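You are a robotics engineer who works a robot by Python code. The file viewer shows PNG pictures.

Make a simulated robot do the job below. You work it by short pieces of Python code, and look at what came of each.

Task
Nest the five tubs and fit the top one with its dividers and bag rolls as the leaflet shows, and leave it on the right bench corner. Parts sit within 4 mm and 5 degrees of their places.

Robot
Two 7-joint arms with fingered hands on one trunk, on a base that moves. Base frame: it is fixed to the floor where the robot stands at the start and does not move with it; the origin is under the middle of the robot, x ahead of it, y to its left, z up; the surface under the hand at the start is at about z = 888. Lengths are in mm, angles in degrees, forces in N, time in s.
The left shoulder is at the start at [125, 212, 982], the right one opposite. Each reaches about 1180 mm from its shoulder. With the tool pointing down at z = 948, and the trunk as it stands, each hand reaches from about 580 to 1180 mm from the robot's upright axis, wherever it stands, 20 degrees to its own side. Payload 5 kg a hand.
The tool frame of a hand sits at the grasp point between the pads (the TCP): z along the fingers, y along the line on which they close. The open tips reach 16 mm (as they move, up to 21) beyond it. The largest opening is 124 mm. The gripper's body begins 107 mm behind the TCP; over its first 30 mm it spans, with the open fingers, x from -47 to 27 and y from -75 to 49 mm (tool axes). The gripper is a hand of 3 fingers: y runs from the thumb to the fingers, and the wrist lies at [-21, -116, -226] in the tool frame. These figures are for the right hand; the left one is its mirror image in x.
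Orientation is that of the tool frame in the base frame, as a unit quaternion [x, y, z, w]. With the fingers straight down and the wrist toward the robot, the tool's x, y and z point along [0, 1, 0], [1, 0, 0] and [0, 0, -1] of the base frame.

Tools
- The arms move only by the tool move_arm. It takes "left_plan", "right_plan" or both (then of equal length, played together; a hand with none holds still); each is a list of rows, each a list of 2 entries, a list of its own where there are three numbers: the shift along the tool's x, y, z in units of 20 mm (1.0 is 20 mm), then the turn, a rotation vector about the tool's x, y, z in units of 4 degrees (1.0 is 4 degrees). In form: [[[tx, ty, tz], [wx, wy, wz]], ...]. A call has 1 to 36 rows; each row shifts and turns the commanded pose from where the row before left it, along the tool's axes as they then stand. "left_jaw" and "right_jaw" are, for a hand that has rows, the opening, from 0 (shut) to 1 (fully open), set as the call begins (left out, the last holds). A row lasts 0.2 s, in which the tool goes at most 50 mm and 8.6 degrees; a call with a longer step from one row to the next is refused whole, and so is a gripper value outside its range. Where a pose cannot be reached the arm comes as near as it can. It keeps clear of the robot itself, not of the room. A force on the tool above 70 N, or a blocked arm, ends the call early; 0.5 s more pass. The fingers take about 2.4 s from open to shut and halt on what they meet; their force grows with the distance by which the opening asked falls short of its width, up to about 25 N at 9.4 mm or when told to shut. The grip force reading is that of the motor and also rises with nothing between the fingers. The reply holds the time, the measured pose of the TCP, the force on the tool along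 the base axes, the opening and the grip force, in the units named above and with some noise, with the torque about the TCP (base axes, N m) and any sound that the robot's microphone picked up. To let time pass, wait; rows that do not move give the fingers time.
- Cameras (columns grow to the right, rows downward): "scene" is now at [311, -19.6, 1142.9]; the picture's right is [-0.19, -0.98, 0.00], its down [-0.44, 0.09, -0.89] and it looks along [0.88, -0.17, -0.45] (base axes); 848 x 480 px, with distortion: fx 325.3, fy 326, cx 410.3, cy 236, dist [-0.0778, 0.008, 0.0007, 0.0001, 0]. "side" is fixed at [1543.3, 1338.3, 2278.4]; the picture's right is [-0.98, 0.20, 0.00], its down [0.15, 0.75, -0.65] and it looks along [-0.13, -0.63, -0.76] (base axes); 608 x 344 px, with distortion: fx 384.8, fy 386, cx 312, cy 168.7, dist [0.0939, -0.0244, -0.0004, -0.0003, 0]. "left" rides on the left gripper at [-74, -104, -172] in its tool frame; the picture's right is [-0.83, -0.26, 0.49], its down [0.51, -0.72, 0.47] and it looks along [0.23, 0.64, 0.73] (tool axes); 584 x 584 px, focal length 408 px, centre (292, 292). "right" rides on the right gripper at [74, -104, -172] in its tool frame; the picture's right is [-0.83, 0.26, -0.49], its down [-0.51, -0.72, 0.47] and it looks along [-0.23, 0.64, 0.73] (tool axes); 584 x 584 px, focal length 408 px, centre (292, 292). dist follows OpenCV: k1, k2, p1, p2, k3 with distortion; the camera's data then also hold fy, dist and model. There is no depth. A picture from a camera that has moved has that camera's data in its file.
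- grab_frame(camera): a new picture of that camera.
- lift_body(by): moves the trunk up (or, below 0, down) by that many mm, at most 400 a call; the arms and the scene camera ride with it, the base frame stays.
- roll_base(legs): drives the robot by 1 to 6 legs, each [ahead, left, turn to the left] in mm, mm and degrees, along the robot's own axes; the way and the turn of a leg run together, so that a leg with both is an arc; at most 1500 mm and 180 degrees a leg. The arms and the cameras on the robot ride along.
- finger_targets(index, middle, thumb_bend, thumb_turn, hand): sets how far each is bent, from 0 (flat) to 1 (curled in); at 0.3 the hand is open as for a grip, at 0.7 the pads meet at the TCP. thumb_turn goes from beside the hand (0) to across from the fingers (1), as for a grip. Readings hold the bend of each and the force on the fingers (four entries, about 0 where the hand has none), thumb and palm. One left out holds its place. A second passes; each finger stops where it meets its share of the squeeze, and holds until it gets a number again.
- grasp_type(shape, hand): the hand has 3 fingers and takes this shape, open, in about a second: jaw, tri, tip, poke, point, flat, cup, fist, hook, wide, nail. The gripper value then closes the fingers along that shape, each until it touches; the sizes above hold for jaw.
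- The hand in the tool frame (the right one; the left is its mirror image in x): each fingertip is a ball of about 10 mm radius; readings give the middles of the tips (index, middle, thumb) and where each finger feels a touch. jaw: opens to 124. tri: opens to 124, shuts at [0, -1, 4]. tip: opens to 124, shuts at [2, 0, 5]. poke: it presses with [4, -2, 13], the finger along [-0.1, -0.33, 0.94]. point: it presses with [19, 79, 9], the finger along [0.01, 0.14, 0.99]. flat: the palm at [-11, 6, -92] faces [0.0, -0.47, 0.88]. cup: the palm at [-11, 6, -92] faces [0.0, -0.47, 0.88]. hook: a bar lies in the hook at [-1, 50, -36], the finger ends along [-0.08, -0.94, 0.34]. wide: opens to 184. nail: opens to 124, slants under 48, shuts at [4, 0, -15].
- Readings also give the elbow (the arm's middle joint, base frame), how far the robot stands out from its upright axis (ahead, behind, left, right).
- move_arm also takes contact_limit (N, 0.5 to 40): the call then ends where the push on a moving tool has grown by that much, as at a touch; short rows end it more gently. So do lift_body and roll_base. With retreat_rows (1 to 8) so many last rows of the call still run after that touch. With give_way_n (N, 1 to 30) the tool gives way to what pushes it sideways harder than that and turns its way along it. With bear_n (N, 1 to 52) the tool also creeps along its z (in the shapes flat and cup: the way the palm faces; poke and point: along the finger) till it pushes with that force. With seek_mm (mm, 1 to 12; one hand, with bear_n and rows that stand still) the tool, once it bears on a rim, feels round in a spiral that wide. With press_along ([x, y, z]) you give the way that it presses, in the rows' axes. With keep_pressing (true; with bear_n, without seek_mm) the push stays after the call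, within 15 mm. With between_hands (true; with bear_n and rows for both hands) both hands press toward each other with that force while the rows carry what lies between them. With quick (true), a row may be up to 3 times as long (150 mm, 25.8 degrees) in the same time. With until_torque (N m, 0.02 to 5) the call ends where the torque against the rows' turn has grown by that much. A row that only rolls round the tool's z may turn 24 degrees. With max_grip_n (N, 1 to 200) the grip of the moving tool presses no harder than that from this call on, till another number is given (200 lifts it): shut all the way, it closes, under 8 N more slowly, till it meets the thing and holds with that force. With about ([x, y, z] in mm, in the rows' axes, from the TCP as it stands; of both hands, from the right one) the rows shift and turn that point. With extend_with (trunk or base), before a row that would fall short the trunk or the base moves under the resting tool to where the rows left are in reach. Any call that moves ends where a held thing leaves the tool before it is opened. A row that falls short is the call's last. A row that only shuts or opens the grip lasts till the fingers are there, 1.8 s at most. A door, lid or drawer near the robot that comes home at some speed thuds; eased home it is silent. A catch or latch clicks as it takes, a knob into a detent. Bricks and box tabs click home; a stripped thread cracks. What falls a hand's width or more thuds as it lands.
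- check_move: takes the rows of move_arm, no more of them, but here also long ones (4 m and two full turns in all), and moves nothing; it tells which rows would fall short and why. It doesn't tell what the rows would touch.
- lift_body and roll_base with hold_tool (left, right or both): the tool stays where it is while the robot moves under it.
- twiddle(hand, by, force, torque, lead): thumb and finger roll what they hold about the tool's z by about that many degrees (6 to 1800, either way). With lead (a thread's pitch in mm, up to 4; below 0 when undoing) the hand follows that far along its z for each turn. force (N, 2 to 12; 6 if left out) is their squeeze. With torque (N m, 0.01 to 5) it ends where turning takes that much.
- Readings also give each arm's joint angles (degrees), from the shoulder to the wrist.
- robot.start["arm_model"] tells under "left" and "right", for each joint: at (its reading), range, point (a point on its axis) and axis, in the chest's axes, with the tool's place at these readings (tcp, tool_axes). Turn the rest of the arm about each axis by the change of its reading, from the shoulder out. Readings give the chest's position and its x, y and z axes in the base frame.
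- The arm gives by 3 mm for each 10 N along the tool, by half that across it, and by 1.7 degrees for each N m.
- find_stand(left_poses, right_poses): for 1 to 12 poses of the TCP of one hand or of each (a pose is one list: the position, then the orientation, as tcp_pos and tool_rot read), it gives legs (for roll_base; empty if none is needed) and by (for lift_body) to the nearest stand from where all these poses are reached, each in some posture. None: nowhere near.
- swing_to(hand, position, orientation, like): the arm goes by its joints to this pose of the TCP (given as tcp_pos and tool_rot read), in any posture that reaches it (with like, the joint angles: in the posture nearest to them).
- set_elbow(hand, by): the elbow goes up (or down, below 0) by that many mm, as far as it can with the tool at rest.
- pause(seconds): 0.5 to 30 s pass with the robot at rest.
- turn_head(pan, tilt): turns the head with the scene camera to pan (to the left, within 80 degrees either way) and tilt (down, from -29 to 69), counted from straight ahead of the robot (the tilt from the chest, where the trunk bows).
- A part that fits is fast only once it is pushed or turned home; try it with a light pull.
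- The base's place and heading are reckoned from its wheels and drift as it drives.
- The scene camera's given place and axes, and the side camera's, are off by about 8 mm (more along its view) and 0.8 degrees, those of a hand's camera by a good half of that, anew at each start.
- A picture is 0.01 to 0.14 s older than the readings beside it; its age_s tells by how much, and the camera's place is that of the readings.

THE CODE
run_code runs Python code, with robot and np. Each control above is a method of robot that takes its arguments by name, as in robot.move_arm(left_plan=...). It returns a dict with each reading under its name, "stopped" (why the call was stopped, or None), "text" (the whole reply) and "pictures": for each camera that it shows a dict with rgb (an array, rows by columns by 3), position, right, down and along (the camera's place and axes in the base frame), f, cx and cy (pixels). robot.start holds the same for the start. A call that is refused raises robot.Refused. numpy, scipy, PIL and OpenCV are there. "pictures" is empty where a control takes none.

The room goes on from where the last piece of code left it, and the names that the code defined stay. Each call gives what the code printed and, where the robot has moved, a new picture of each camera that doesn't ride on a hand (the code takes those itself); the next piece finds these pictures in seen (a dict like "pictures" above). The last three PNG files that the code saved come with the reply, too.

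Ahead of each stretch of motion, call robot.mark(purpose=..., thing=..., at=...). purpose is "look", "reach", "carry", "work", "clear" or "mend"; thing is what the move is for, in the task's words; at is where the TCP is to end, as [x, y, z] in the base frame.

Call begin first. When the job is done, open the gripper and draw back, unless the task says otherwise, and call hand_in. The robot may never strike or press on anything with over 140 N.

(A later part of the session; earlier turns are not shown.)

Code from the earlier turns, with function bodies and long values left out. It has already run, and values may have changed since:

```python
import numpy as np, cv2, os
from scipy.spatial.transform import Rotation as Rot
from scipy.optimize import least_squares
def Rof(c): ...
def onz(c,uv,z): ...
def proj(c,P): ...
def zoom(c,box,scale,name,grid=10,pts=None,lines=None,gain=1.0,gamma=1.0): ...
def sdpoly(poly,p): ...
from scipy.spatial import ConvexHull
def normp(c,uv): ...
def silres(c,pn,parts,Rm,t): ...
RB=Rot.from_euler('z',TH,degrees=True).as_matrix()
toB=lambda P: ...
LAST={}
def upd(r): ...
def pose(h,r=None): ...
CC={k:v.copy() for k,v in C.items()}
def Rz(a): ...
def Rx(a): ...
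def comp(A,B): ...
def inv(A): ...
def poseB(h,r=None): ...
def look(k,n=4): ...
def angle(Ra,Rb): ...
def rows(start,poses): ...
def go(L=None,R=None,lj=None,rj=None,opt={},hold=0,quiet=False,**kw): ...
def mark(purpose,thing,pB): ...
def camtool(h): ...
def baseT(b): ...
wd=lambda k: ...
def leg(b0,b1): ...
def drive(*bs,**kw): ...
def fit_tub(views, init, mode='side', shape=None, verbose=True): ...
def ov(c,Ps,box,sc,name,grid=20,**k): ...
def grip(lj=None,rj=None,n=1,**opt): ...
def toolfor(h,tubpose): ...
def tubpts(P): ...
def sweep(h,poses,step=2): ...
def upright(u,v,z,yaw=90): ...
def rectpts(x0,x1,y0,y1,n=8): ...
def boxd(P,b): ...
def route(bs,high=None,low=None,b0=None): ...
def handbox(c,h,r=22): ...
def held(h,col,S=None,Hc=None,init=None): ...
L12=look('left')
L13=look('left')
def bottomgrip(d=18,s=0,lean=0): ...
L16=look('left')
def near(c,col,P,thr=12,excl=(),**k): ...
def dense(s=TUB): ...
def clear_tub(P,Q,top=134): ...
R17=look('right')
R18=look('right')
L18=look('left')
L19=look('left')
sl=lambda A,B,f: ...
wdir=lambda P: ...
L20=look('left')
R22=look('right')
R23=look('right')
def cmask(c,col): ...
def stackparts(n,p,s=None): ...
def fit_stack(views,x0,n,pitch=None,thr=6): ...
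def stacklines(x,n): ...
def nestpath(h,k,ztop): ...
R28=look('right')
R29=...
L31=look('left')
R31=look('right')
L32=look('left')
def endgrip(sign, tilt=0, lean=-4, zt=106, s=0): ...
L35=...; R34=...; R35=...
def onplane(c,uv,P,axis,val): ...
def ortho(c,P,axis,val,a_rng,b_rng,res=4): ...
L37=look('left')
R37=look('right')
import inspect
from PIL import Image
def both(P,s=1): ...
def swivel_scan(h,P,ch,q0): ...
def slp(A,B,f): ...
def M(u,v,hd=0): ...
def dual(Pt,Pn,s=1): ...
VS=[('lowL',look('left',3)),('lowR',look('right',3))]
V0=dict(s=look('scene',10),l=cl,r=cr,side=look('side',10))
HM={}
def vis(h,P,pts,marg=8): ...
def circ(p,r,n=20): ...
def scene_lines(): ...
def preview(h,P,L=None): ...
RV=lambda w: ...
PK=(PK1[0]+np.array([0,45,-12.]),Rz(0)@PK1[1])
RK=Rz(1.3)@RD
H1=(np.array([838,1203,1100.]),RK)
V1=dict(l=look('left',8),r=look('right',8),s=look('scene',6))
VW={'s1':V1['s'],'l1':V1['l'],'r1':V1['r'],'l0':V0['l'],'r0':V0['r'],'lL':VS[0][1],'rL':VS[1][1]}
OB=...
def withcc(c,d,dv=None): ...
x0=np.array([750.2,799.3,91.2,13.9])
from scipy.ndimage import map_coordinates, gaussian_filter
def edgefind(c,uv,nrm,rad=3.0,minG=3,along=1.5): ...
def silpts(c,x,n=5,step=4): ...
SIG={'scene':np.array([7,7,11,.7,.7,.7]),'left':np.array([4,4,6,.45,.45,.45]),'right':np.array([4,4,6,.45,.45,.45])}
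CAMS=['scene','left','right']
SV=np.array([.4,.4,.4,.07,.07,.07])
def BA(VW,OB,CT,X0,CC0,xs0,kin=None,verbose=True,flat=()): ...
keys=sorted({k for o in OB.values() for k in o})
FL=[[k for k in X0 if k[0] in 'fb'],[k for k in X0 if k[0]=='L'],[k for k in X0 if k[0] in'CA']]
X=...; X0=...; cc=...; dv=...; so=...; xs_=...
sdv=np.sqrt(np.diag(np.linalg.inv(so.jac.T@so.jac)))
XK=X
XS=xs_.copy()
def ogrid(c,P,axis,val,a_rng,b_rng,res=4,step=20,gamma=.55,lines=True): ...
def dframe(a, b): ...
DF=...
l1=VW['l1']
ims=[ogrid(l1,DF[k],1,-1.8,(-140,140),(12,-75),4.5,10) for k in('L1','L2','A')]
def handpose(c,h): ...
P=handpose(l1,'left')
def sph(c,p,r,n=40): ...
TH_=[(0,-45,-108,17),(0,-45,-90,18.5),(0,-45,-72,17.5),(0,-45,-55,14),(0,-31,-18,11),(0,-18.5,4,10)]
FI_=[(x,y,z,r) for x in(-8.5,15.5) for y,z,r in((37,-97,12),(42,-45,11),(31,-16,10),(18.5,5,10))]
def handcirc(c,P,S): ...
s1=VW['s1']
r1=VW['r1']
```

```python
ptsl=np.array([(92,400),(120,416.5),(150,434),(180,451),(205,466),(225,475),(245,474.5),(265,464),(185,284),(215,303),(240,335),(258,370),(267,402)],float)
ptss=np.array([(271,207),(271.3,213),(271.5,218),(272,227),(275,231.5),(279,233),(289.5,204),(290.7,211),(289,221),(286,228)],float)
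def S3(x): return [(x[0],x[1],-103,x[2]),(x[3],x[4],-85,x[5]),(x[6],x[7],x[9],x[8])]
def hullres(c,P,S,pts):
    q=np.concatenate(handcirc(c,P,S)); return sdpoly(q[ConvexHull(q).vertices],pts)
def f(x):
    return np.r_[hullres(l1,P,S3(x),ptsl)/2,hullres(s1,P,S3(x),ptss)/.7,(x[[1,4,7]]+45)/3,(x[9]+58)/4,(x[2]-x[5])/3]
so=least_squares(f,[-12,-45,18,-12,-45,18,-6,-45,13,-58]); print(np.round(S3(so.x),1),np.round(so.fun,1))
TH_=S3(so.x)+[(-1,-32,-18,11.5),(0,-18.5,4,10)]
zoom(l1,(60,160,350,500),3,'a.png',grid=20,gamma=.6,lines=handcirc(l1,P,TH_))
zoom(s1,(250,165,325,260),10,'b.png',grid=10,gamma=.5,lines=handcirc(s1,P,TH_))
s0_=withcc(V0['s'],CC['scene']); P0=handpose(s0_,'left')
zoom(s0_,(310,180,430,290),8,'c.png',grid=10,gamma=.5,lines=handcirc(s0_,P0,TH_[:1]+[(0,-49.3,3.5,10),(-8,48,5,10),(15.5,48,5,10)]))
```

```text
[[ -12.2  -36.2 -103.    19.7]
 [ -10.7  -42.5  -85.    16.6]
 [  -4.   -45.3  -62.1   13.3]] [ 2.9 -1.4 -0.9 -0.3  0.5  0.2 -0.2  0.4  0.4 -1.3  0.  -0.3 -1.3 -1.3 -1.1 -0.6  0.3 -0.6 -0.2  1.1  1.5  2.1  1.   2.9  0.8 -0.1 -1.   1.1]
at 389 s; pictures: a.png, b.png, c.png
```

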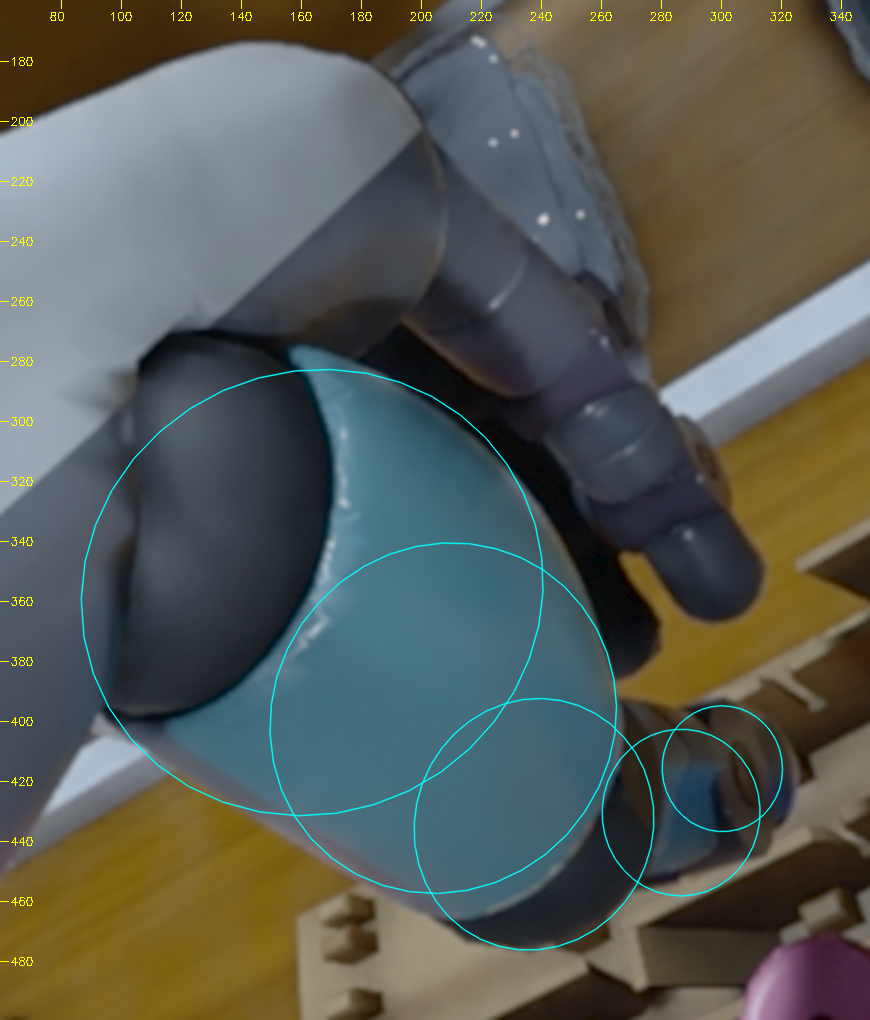

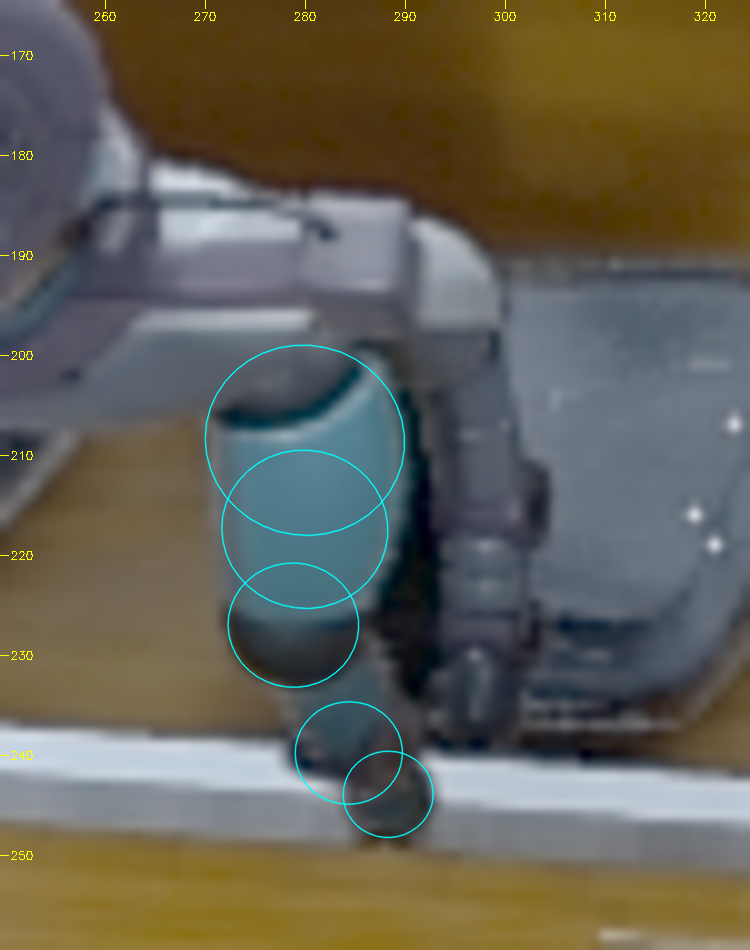

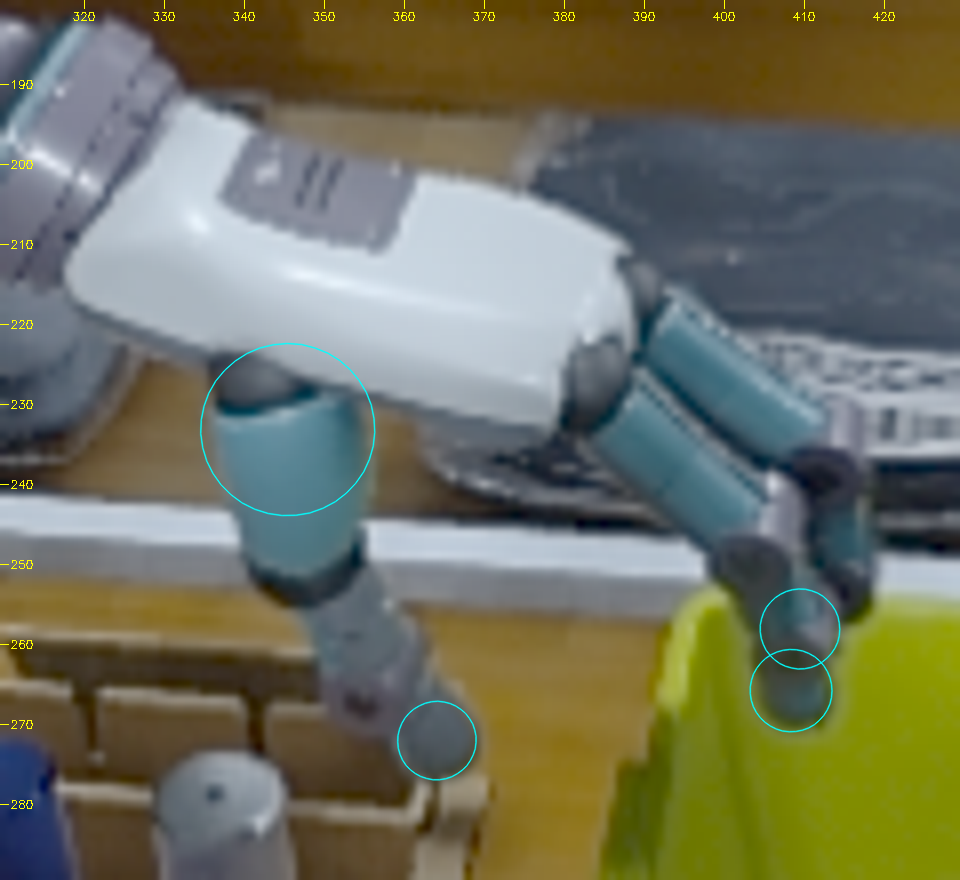

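```python
fr=[robot.grab_frame(camera='left') for i in range(8)]
print(list(fr[0].keys()))
print(np.array([f['pictures']['left']['position'] for f in fr]).round(2).tolist())
print(np.array([f['pictures']['left']['along'] for f in fr]).round(4).tolist())
if 'left_tcp_pos' in fr[0]: print([f['left_tcp_pos'] for f in fr],[f['left_tool_rot'] for f in fr])
print(LAST['left_tcp_pos'],LAST['left_tool_rot'])
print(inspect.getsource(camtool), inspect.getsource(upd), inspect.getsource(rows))
```

```text
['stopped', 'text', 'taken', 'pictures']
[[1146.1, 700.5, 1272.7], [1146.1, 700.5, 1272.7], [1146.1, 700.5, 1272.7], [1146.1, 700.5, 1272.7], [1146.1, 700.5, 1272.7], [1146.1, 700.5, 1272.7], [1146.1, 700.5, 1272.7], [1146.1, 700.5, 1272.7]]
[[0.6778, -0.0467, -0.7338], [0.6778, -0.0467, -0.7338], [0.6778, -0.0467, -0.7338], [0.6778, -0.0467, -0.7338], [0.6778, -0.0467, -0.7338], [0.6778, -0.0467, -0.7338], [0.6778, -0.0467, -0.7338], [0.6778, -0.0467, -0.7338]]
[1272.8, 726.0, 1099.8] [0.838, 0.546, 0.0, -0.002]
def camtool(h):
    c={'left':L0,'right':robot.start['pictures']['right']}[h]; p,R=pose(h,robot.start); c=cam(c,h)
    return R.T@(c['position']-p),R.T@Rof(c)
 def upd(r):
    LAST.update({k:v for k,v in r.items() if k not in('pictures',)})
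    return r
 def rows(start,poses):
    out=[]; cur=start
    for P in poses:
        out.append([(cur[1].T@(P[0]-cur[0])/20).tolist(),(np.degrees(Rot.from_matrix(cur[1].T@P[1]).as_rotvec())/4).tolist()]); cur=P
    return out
at 389 s; pictures: none, as the robot has not moved
```

```python
def rel(c,h):
    raw=c['raw']; st=c['state']; p=np.array(st[h+'_tcp_pos']); R=Rot.from_quat(st[h+'_tool_rot']).as_matrix()
    return R.T@(np.array(raw['position'])-p), R.T@Rof(raw)
CT0={}
for h,names in(('left',[V1['l'],V0['l'],VS[0][1],L37,L35,L32,L31,L20,L19,L18,L16,L13,L12]),('right',[V1['r'],V0['r'],VS[1][1],R37,R35,R34,R31,R29,R28,R23,R22,R18,R17])):
    rl=[rel(c_,h) for c_ in names if 'state' in c_]
    p=np.array([a[0] for a in rl]); Rm=Rot.from_matrix(np.array([a[1] for a in rl])); mean=Rm.mean()
    print(h,p.round(1).tolist(),np.degrees((mean.inv()*Rm).as_rotvec()).std(0).round(2))
    CT0[h]=(np.median(p,0),mean.as_matrix())
print(CT0)
```

```text
left [[-74.1, -106.2, -172.7], [-74.1, -102.6, -173.1], [-74.2, -102.1, -173.5], [-72.4, -104.4, -172.1], [-72.3, -105.7, -172.5], [-73.5, -104.4, -172.6], [-73.1, -102.1, -172.5], [-75.5, -104.5, -172.0], [-74.8, -104.3, -172.8], [-74.6, -104.4, -172.2], [-75.4, -103.5, -172.6], [-73.2, -104.2, -172.1], [-72.7, -104.1, -172.8]] [0.1 0.1 0.1]
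right [[74.3, -104.3, -172.4], [74.0, -103.5, -172.5], [74.3, -103.9, -170.9], [73.9, -104.6, -172.8], [74.8, -102.7, -172.6], [74.7, -102.6, -172.5], [74.4, -103.3, -171.5], [73.0, -102.3, -172.7], [73.0, -102.6, -172.7], [74.0, -104.1, -171.1], [73.7, -102.5, -172.2], [72.4, -103.7, -170.7], [74.9, -103.4, -171.9]] [0.1 0.1 0.1]
{'left': (array([ -74.1, -104.3, -172.6]), array([[-0.8,  0.5,  0.2],
       [-0.3, -0.7,  0.6],
       [ 0.5,  0.5,  0.7]])), 'right': (array([  74. , -103.4, -172.4]), array([[-0.8, -0.5, -0.2],
       [ 0.3, -0.7,  0.6],
       [-0.5,  0.5,  0.7]]))}
at 389 s; pictures: none, as the robot has not moved
```

```python
st0={}
for h in('left','right'):
    c_=robot.start['pictures'][h]; p,R=pose(h,robot.start); st0[h]=(R.T@(np.array(c_['position'])-p),R.T@Rof(c_)); print(h,st0[h][0].round(2),np.degrees(Rot.from_matrix(CT0[h][1].T@st0[h][1]).as_rotvec()).round(2))
Mx=np.diag([-1.,1,1])
pl_=np.array([-74.1,-103.9,-172.3])
Rl=Rot.from_matrix(np.array([CT0['left'][1],Mx@CT0['right'][1]@Mx])).mean().as_matrix(); print(angle(CT0['left'][1],Mx@CT0['right'][1]@Mx))
CTN={'left':(pl_,Rl),'right':(Mx@pl_,Mx@Rl@Mx)}
def tcp_from(raw,h):
    Rc=Rof(raw); U,_,Vt=np.linalg.svd(Rc); return comp((np.array(raw['position']),U@Vt),inv(CTN[h]))
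def fresh(hs=('left','right')):
    for h in hs:
        p,R=tcp_from(robot.grab_frame(camera=h)['pictures'][h],h)
        LAST[h+'_tcp_pos']=p.tolist(); LAST[h+'_tool_rot']=Rot.from_matrix(R).as_quat().tolist()
def camtool(h):
    p,R=CTN[h]; d=CC[h]; return p+R@d[:3],R@RV(d[3:])
def handpose(c,h='left'):
    if c['k']==h: p,R=tcp_from(c['raw'],h); return toB(p),RB.T@R
    st=c['state']; return (toB(st[h+'_tcp_pos']),RB.T@Rot.from_quat(st[h+'_tool_rot']).as_matrix())
fresh(); print(poseB('left')[0].round(2),H1[0],angle(poseB('left')[1],RK),poseB('right')[0].round(2),PK[0].round(2))
def handS(w,h='left'):
    g=w/2
    ch_=[[(0,-(10.7+g),4,10),(-1,-(24+.95*g),-18,12.5),(-4,-(42+.42*g),-62,13.5),(-10.7,-(41+.2*g),-85,17),(-12,-37,-103,19.5)]]
    for x in(-8.5,15.5): ch_.append([(x,10+g,5,10),(x,23+.95*g,-16,10.5),(x,39+.6*g,-42,11.5),(x,37,-97,12)])
    S=np.concatenate([np.linspace(a,b,6) for c_ in ch_ for a,b in zip(c_[:-1],c_[1:])])
    if h=='right': S[:,0]*=-1
    return S
def d_rolls(W,r,rolls,rr=19.3,top=1021.6):
    if len(rolls)==0: return 999
    rolls=np.array(rolls); dr=np.linalg.norm(W[:,None,:2]-rolls[None,:,:2],axis=2)-rr; dz=W[:,None,2]-rolls[None,:,2]
    d=np.where((dr>0)&(dz>0),np.hypot(dr,dz),np.maximum(dr,dz)); return (d-r[:,None]).min()
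def d_box(W,r,F,lo,hi):
    q=(W-F[0])@F[1]; d=np.maximum(np.array(lo)-q,q-np.array(hi)); return (np.linalg.norm(np.maximum(d,0),axis=1)+np.minimum(d.max(1),0)-r).min()
TT=(np.array([XS[0],XS[1],888+4*XS[3]]),Rz(XS[2]-180))   # top tub: x to the right, y away
def d_wall(W,r):
    q=(W-TT[0])@TT[1]; z=np.minimum(q[:,2],134); dx=119+z*.198-np.abs(q[:,0]); dy=70+z*.19-np.abs(q[:,1]); d=np.minimum(dx,dy)*.98
    return (np.where(q[:,2]>134,np.hypot(np.maximum(d,0),q[:,2]-134),d)-r).min()
def HW(P,w): S=handS(w); return S[:,:3]@P[1].T+P[0],S[:,3]
ROLL={k:XK[k].copy() for k in XK if k[0] in'fb'}
# tool pose in a divider's frame
RG=np.array([[-1.,0,0],[0,1,0],[0,0,-1]])
def dgrip(x,z=-4,lean=0): return (np.array([x,0,z],float),RG@Rx(lean))
print(TT[1].round(2),DF['L1'][1].round(2))
for x in(-22,-19,-16,-13):
    G=comp(DF['L1'],dgrip(x)); W,rr=HW(G,16); print(x,round(d_rolls(W,rr,list(ROLL.values())),1),round(d_box(W,rr,DF['L2'],(-130,-2,-60),(130,2,0)),1))
for x in(-100,-92,-85,-80,-75,-70):
    G=comp(DF['L2'],dgrip(x)); W,rr=HW(G,14); print('L2',x,round(d_box(W,rr,DF['C'],(-79,-2,-60),(79,2,0)),1),round(d_box(W,rr,DF['L2'],(-130,-18,-60),(-125,2,0)),1))
```

```text
left [ -74.5 -105.2 -172.8] [ 0.  -0.1 -0. ]
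right [  73.6 -104.2 -172. ] [ 0. -0.  0.]
0.06783930821164531
[ 836.4 1200.9 1100. ] [ 838. 1203. 1100.] 0.2766296232554948 [ 849.7  546.9 1214.9] [ 850.   544.6 1214.3]
[[ 0.  1.  0.]
 [-1.  0. -0.]
 [-0.  0.  1.]] [[ 0.  1.  0.]
 [-1.  0.  0.]
 [-0. -0.  1.]]
-22 3.3 6.5
-19 1.0 6.6
-16 -1.4 6.6
-13 -3.7 6.7
L2 -100 40.3 7.8
L2 -92 32.4 13.0
L2 -85 25.4 18.7
L2 -80 20.5 23.1
L2 -75 15.6 27.6
L2 -70 10.8 32.3
at 389 s; pictures: none, as the robot has not moved
```

```python
print({k:((ROLL[k]-DF['L1'][0])@DF['L1'][1]).round(1).tolist() for k in ROLL if k[0]=='b'})
for lean in(0,-4,4):
  print(lean,[(x,round(d_rolls(*HW(comp(DF['L1'],dgrip(x,-3,lean)),14),list(ROLL.values())),1)) for x in(-32,-29,-26,-23,-20,-17)])
```

```text
{'b0': [86.7, -63.3, 64.3], 'b1': [17.0, -63.5, 64.4], 'b2': [-52.9, -63.0, 64.3], 'b3': [-122.2, -63.0, 64.3], 'b4': [-193.0, -62.8, 64.3], 'b5': [-262.3, -62.8, 64.3]}
0 [(-32, np.float64(-2.0)), (-29, np.float64(0.4)), (-26, np.float64(3.0)), (-23, np.float64(4.6)), (-20, np.float64(2.3)), (-17, np.float64(-0.2))]
-4 [(-32, np.float64(-4.3)), (-29, np.float64(-1.7)), (-26, np.float64(1.0)), (-23, np.float64(1.1)), (-20, np.float64(-1.4)), (-17, np.float64(-3.8))]
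4 [(-32, np.float64(0.8)), (-29, np.float64(3.0)), (-26, np.float64(5.4)), (-23, np.float64(7.9)), (-20, np.float64(5.9)), (-17, np.float64(3.8))]
at 389 s; pictures: none, as the robot has not moved
```

```python
def up(P,dz): return (P[0]+np.array([0,0,dz]),P[1])
def errs(P,h='left'):
    fresh((h,)); Q=poseB(h); return (Q[0]-P[0]).round(1).tolist(),np.degrees(Rot.from_matrix(Q[1]@P[1].T).as_rotvec()).round(2).tolist()
def mv(wps,lj=None,opt={},**kw):
    fresh(('left',)); r=go(L=wps,lj=lj,opt=opt,quiet=True,**kw)
    print('stop:',r['stopped'],'| t',r['clock'],'| err',*errs(wps[-1]),'| F',r['left_wrist_force'],'w',r['left_grip_width'],'ff',r['left_finger forces'],{k:v for k,v in r.items() if 'sound' in k or 'heard' in k}); return r
G1=comp(DF['L1'],dgrip(-23.3,-3.5,1))
mark('reach','long divider',G1[0])
r=mv([up(G1,85),(*up(G1,26),.6)],lj=.12)
l=look('left',4); P=handpose(l)
W,rr=HW(P,15); print('clear',d_rolls(W,rr,list(ROLL.values())))
def divlines(F,kind='long',H=59.5):
    if kind=='long':
        Ls=[[(-127.5,-18,0),(-127.5,0,0),(127.5,0,0),(127.5,18,0)],[(-129.5,-2,0),(-118,-2,-H),(118,-2,-H),(129.5,-2,0)]]+[[(x,-2,0),(x,-2,-31)] for x in(-60,0,60)]
    else: Ls=[[(-79,0,0),(79,0,0)],[(-79,-2,0),(-68,-2,-H),(68,-2,-H),(79,-2,0)]]+[[(x,-2,-H),(x,-2,-29)] for x in(-24,24)]
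    return [np.array(L,float)@F[1].T+F[0] for L in Ls]
def pl(c,Ls): return [proj(c,np.concatenate([np.linspace(L[i],L[i+1],8) for i in range(len(L)-1)])) for L in Ls]
KL=divlines(DF['L1'])+divlines(DF['L2'])+divlines(DF['C'],'c')+[circ(p,19.3) for p in ROLL.values()]
zoom(l,(150,150,584,584),2.8,'a.png',grid=20,gamma=.6,lines=pl(l,KL))
rr_=look('right',4); zoom(rr_,(270,0,440,200),6,'b.png',grid=20,gamma=.6)
```

```text
stop: None | t 390.3 | err [-0.1, 1.8, -0.9] [0.15, -0.19, -0.05] | F [-0.3, 0.6, 0.4] w 15.6 ff [0.0, 0.1, 0.1, 0.1, 0.1, 0.0] {}
clear 6.658666304329641
at 390 s; pictures: scene, side, a.png, b.png
```

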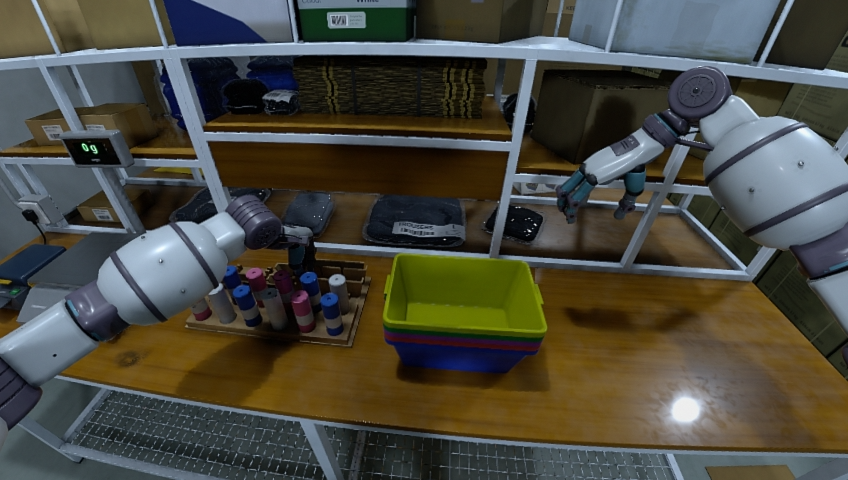

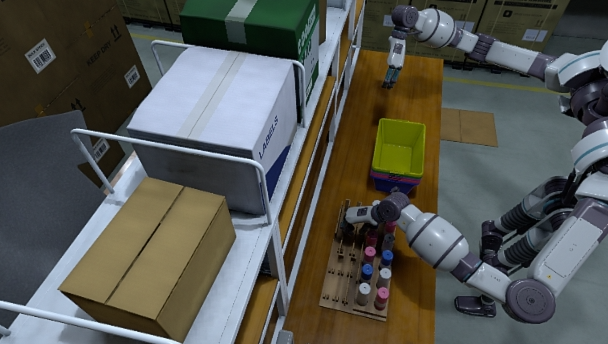

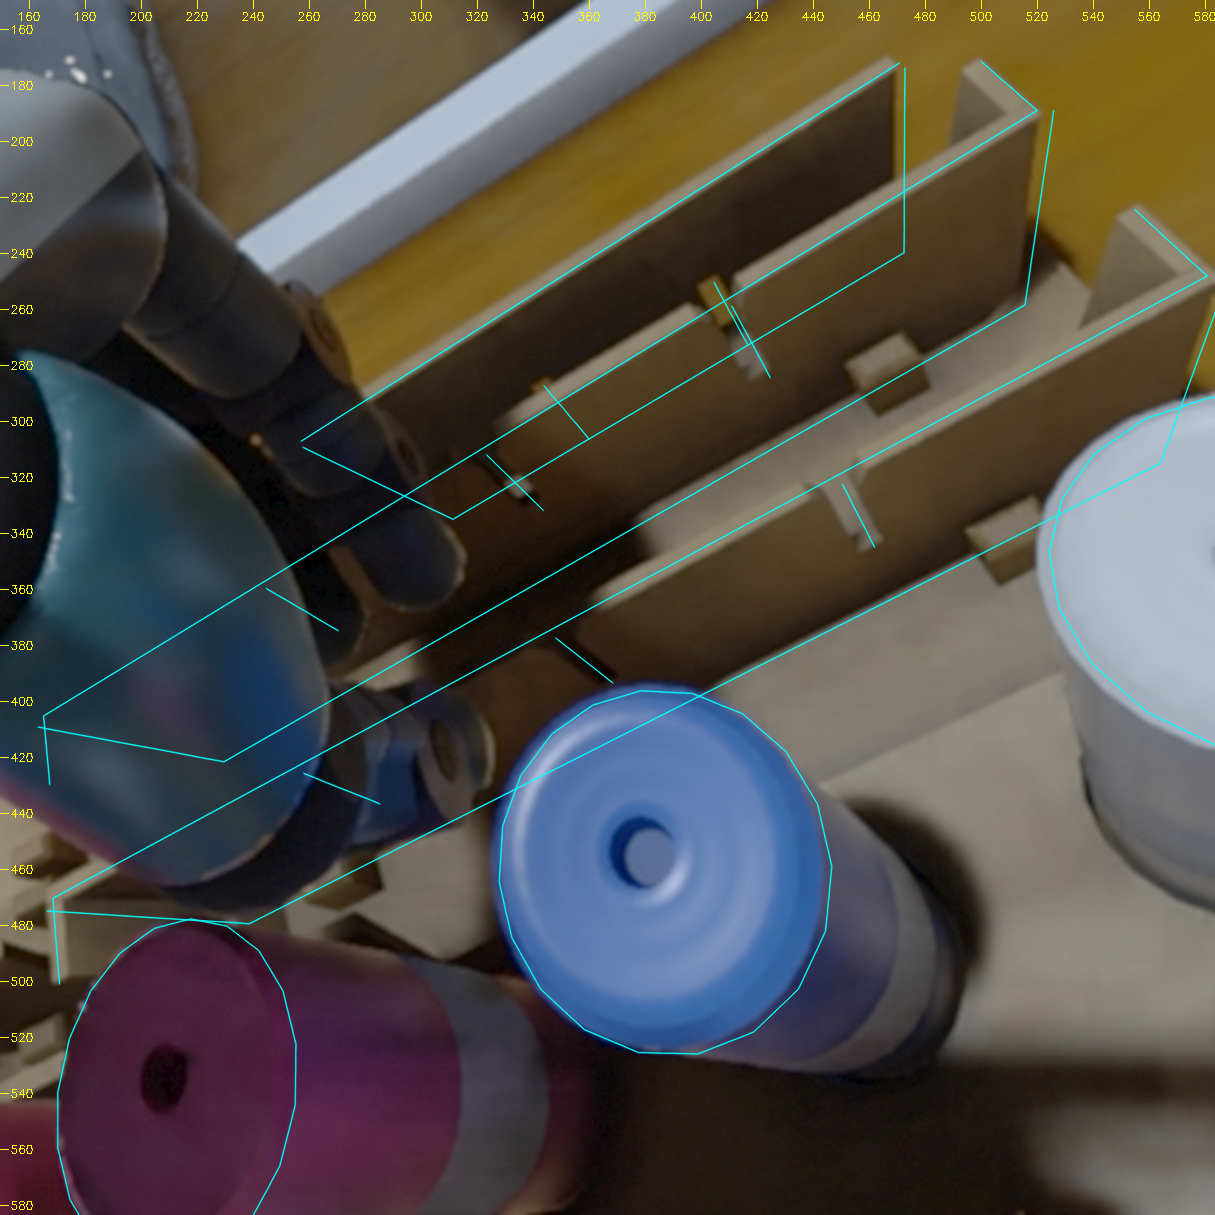

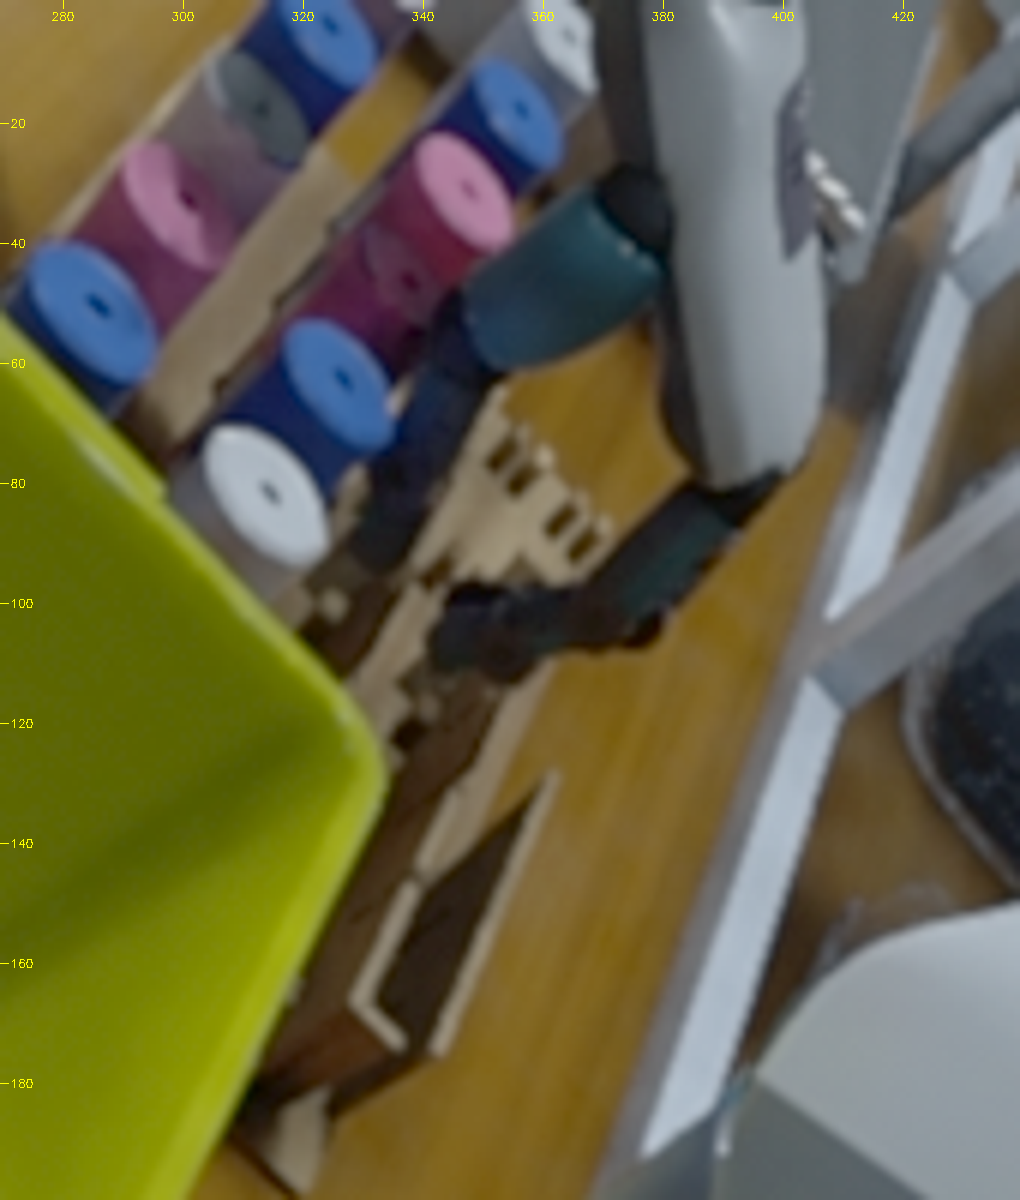

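```python
VW['l2']=l
r=mv([G1],v=8,blend=0,opt=dict(contact_limit=3))
if not r['stopped']:
    r=grip(lj=0,n=1,max_grip_n=12); print(r['text'][:200]); print(errs(G1))
l=look('left',4); zoom(l,(150,150,584,584),2.8,'a.png',grid=20,gamma=.6,lines=pl(l,divlines(DF['L1'])))
```

```text
stop: None | t 391.7 | err [1.0, -0.1, 2.8] [0.03, -0.19, -0.01] | F [0.5, -0.2, -0.3] w 15.6 ff [0.0, 0.0, 0.0, 0.0, 0.0, 0.0] {}
stopped: None | clock 393.0 | base [470.3, 695.5, -23.8] | out [798.0, 260.0, 679.0, 648.0] | trunk [-555.0, 9.0]
left tcpB [ 859.6 1199.4  955.5] F [0.1, 0.3, 1.0] M [0.01, -0.01, -0.06] w 0.0 gf 11.8 ff [3.6, 6.2, 0.0, 0.0, 9.6, 0.0] q [53.1, 54.2, -50.0, 97.8, 44.1, -63.7, 37.8]
left_mean force: [0.39, -0.02, 0.41]
left_touch: [[-9.2, 1.2, 4.5], [15.8, 1.8, 5.9], [-0.1, -1.6, 3.0]]
right_mean force: [0.01, 0.06, 0.08]
left joints allow a turn about the tool's z of: [190.0, -140.0]
left tips [[-9.1, 9.1, 5.4], [16.2, 9.1, 6.1], [-0.3, -11.5, 3.0]] bend [0.7, 0.7, 0.7, 1.0]
clock: 393.0
left_tcp_pos: [1290.8, 715.0, 955.5]
left_tool_rot: [0.839, 0.544, -0.003, -0.006]
left_wrist_force: [0.1, 0.3, 1.0]
left_mean force: [0.39, -0.02, 0.41]
left_moment: [0.01, -0.01, -0.06]
([1.1, -0.3, 2.6], [0.08, -0.21, -0.07])
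at 393 s; pictures: scene, side, a.png
```

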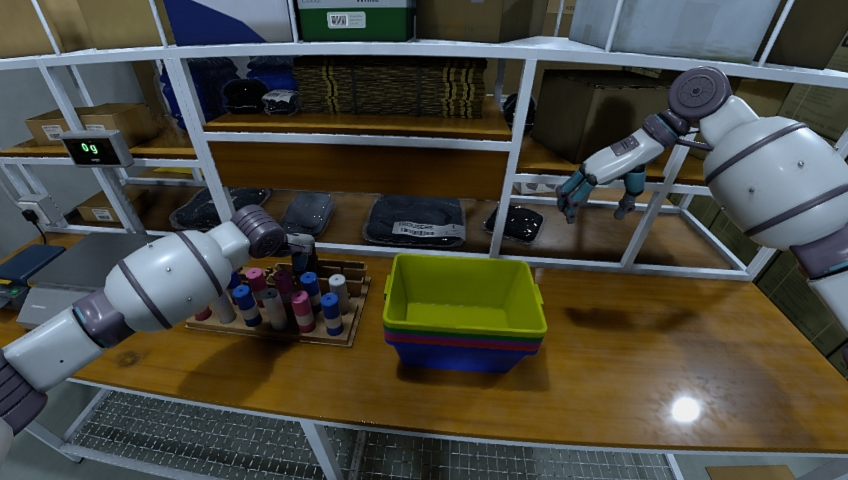

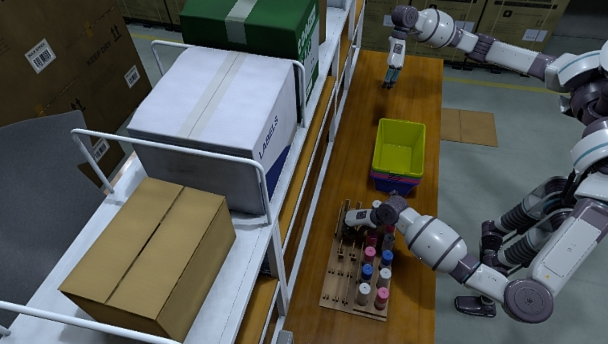

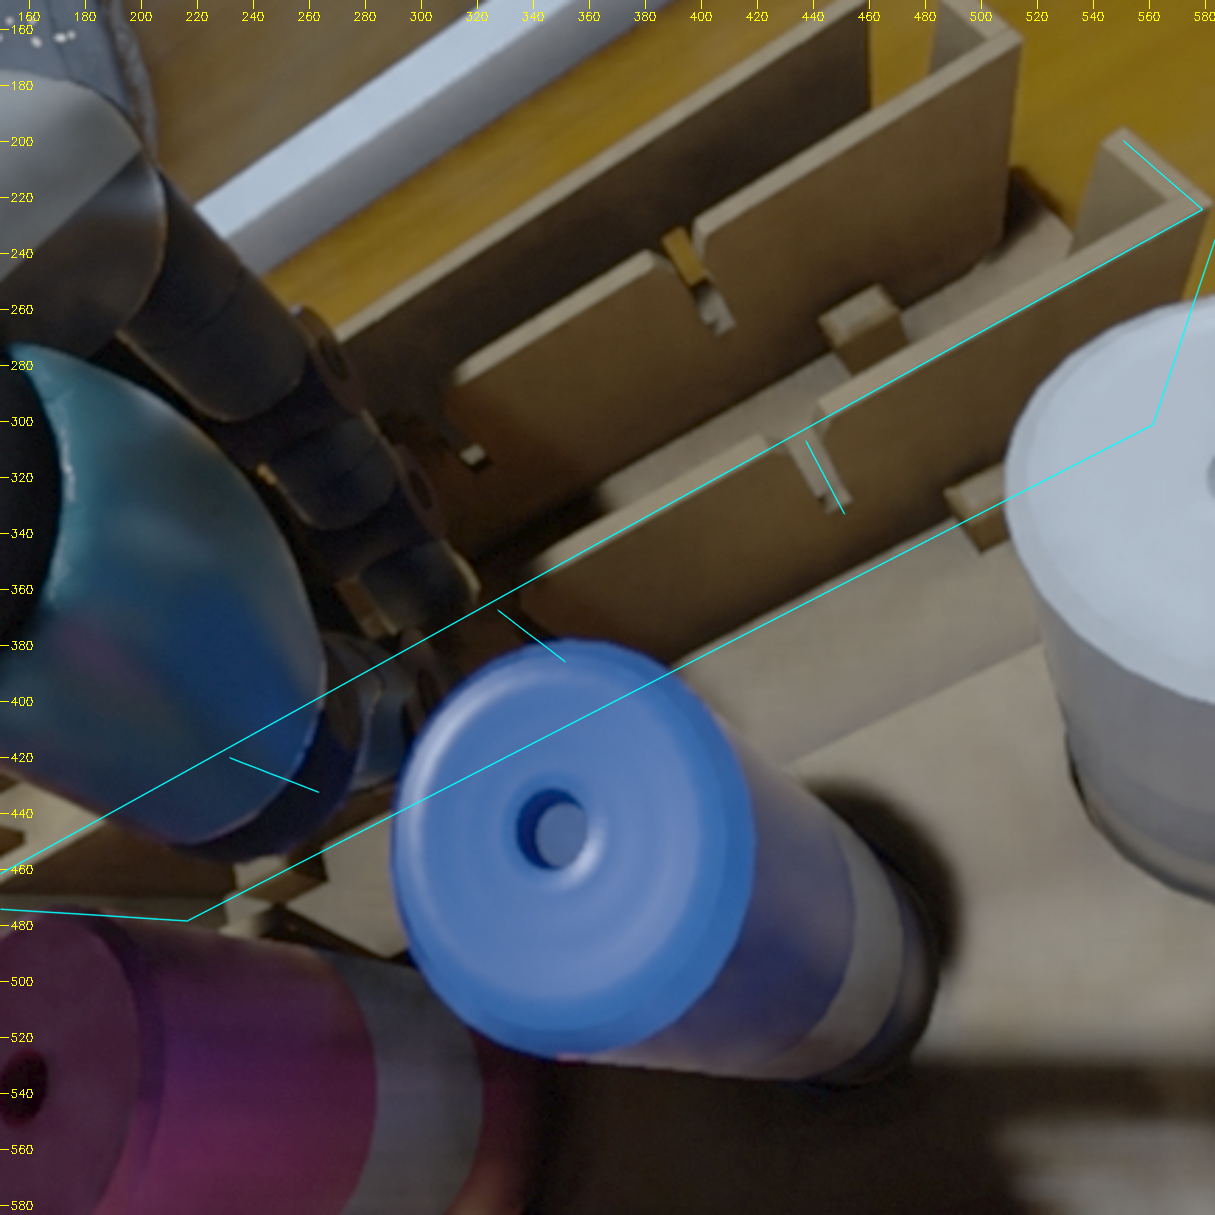

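```python
fresh(); Gh=poseB('left'); HD=comp(inv(Gh),DF['L1'])   # divider in the tool frame
ZF=946.3; ZD=ZF+59.5
def seat(x,y,yaw=0,z=ZD): return (TT[0]*[1,1,0]+TT[1]@np.array([x,y,0.])+[0,0,z],TT[1]@Rz(yaw))
T1=comp(seat(0,24),inv(HD)); print(T1[0])
mark('carry','long divider',T1[0])
r=mv([(*up(Gh,28),.35),up(Gh,150),(np.array([828,1110,1162.]),T1[1]),(np.array([T1[0][0],T1[0][1],1160]),T1[1])])
l=look('left',4); rr_=look('right',4); s=look('scene',4); P=handpose(l); D=comp(P,HD)
TL=stacklines(XS,5)[-1:]
zoom(l,(150,150,584,584),2.6,'a.png',grid=20,gamma=.6,lines=pl(l,divlines(D)+TL))
zoom(rr_,(20,0,400,320),3.2,'b.png',grid=20,gamma=.6,lines=pl(rr_,divlines(D)+TL))
```

```text
[ 773.4  823.1 1004.9]
stop: None | t 397.2 | err [2.2, -3.4, -0.4] [-0.13, 0.1, 0.18] | F [0.0, 0.1, 0.0] w 0.0 ff [7.1, 5.4, 0.0, 0.0, 12.5, 0.0] {}
at 397 s; pictures: scene, side, a.png, b.png
```

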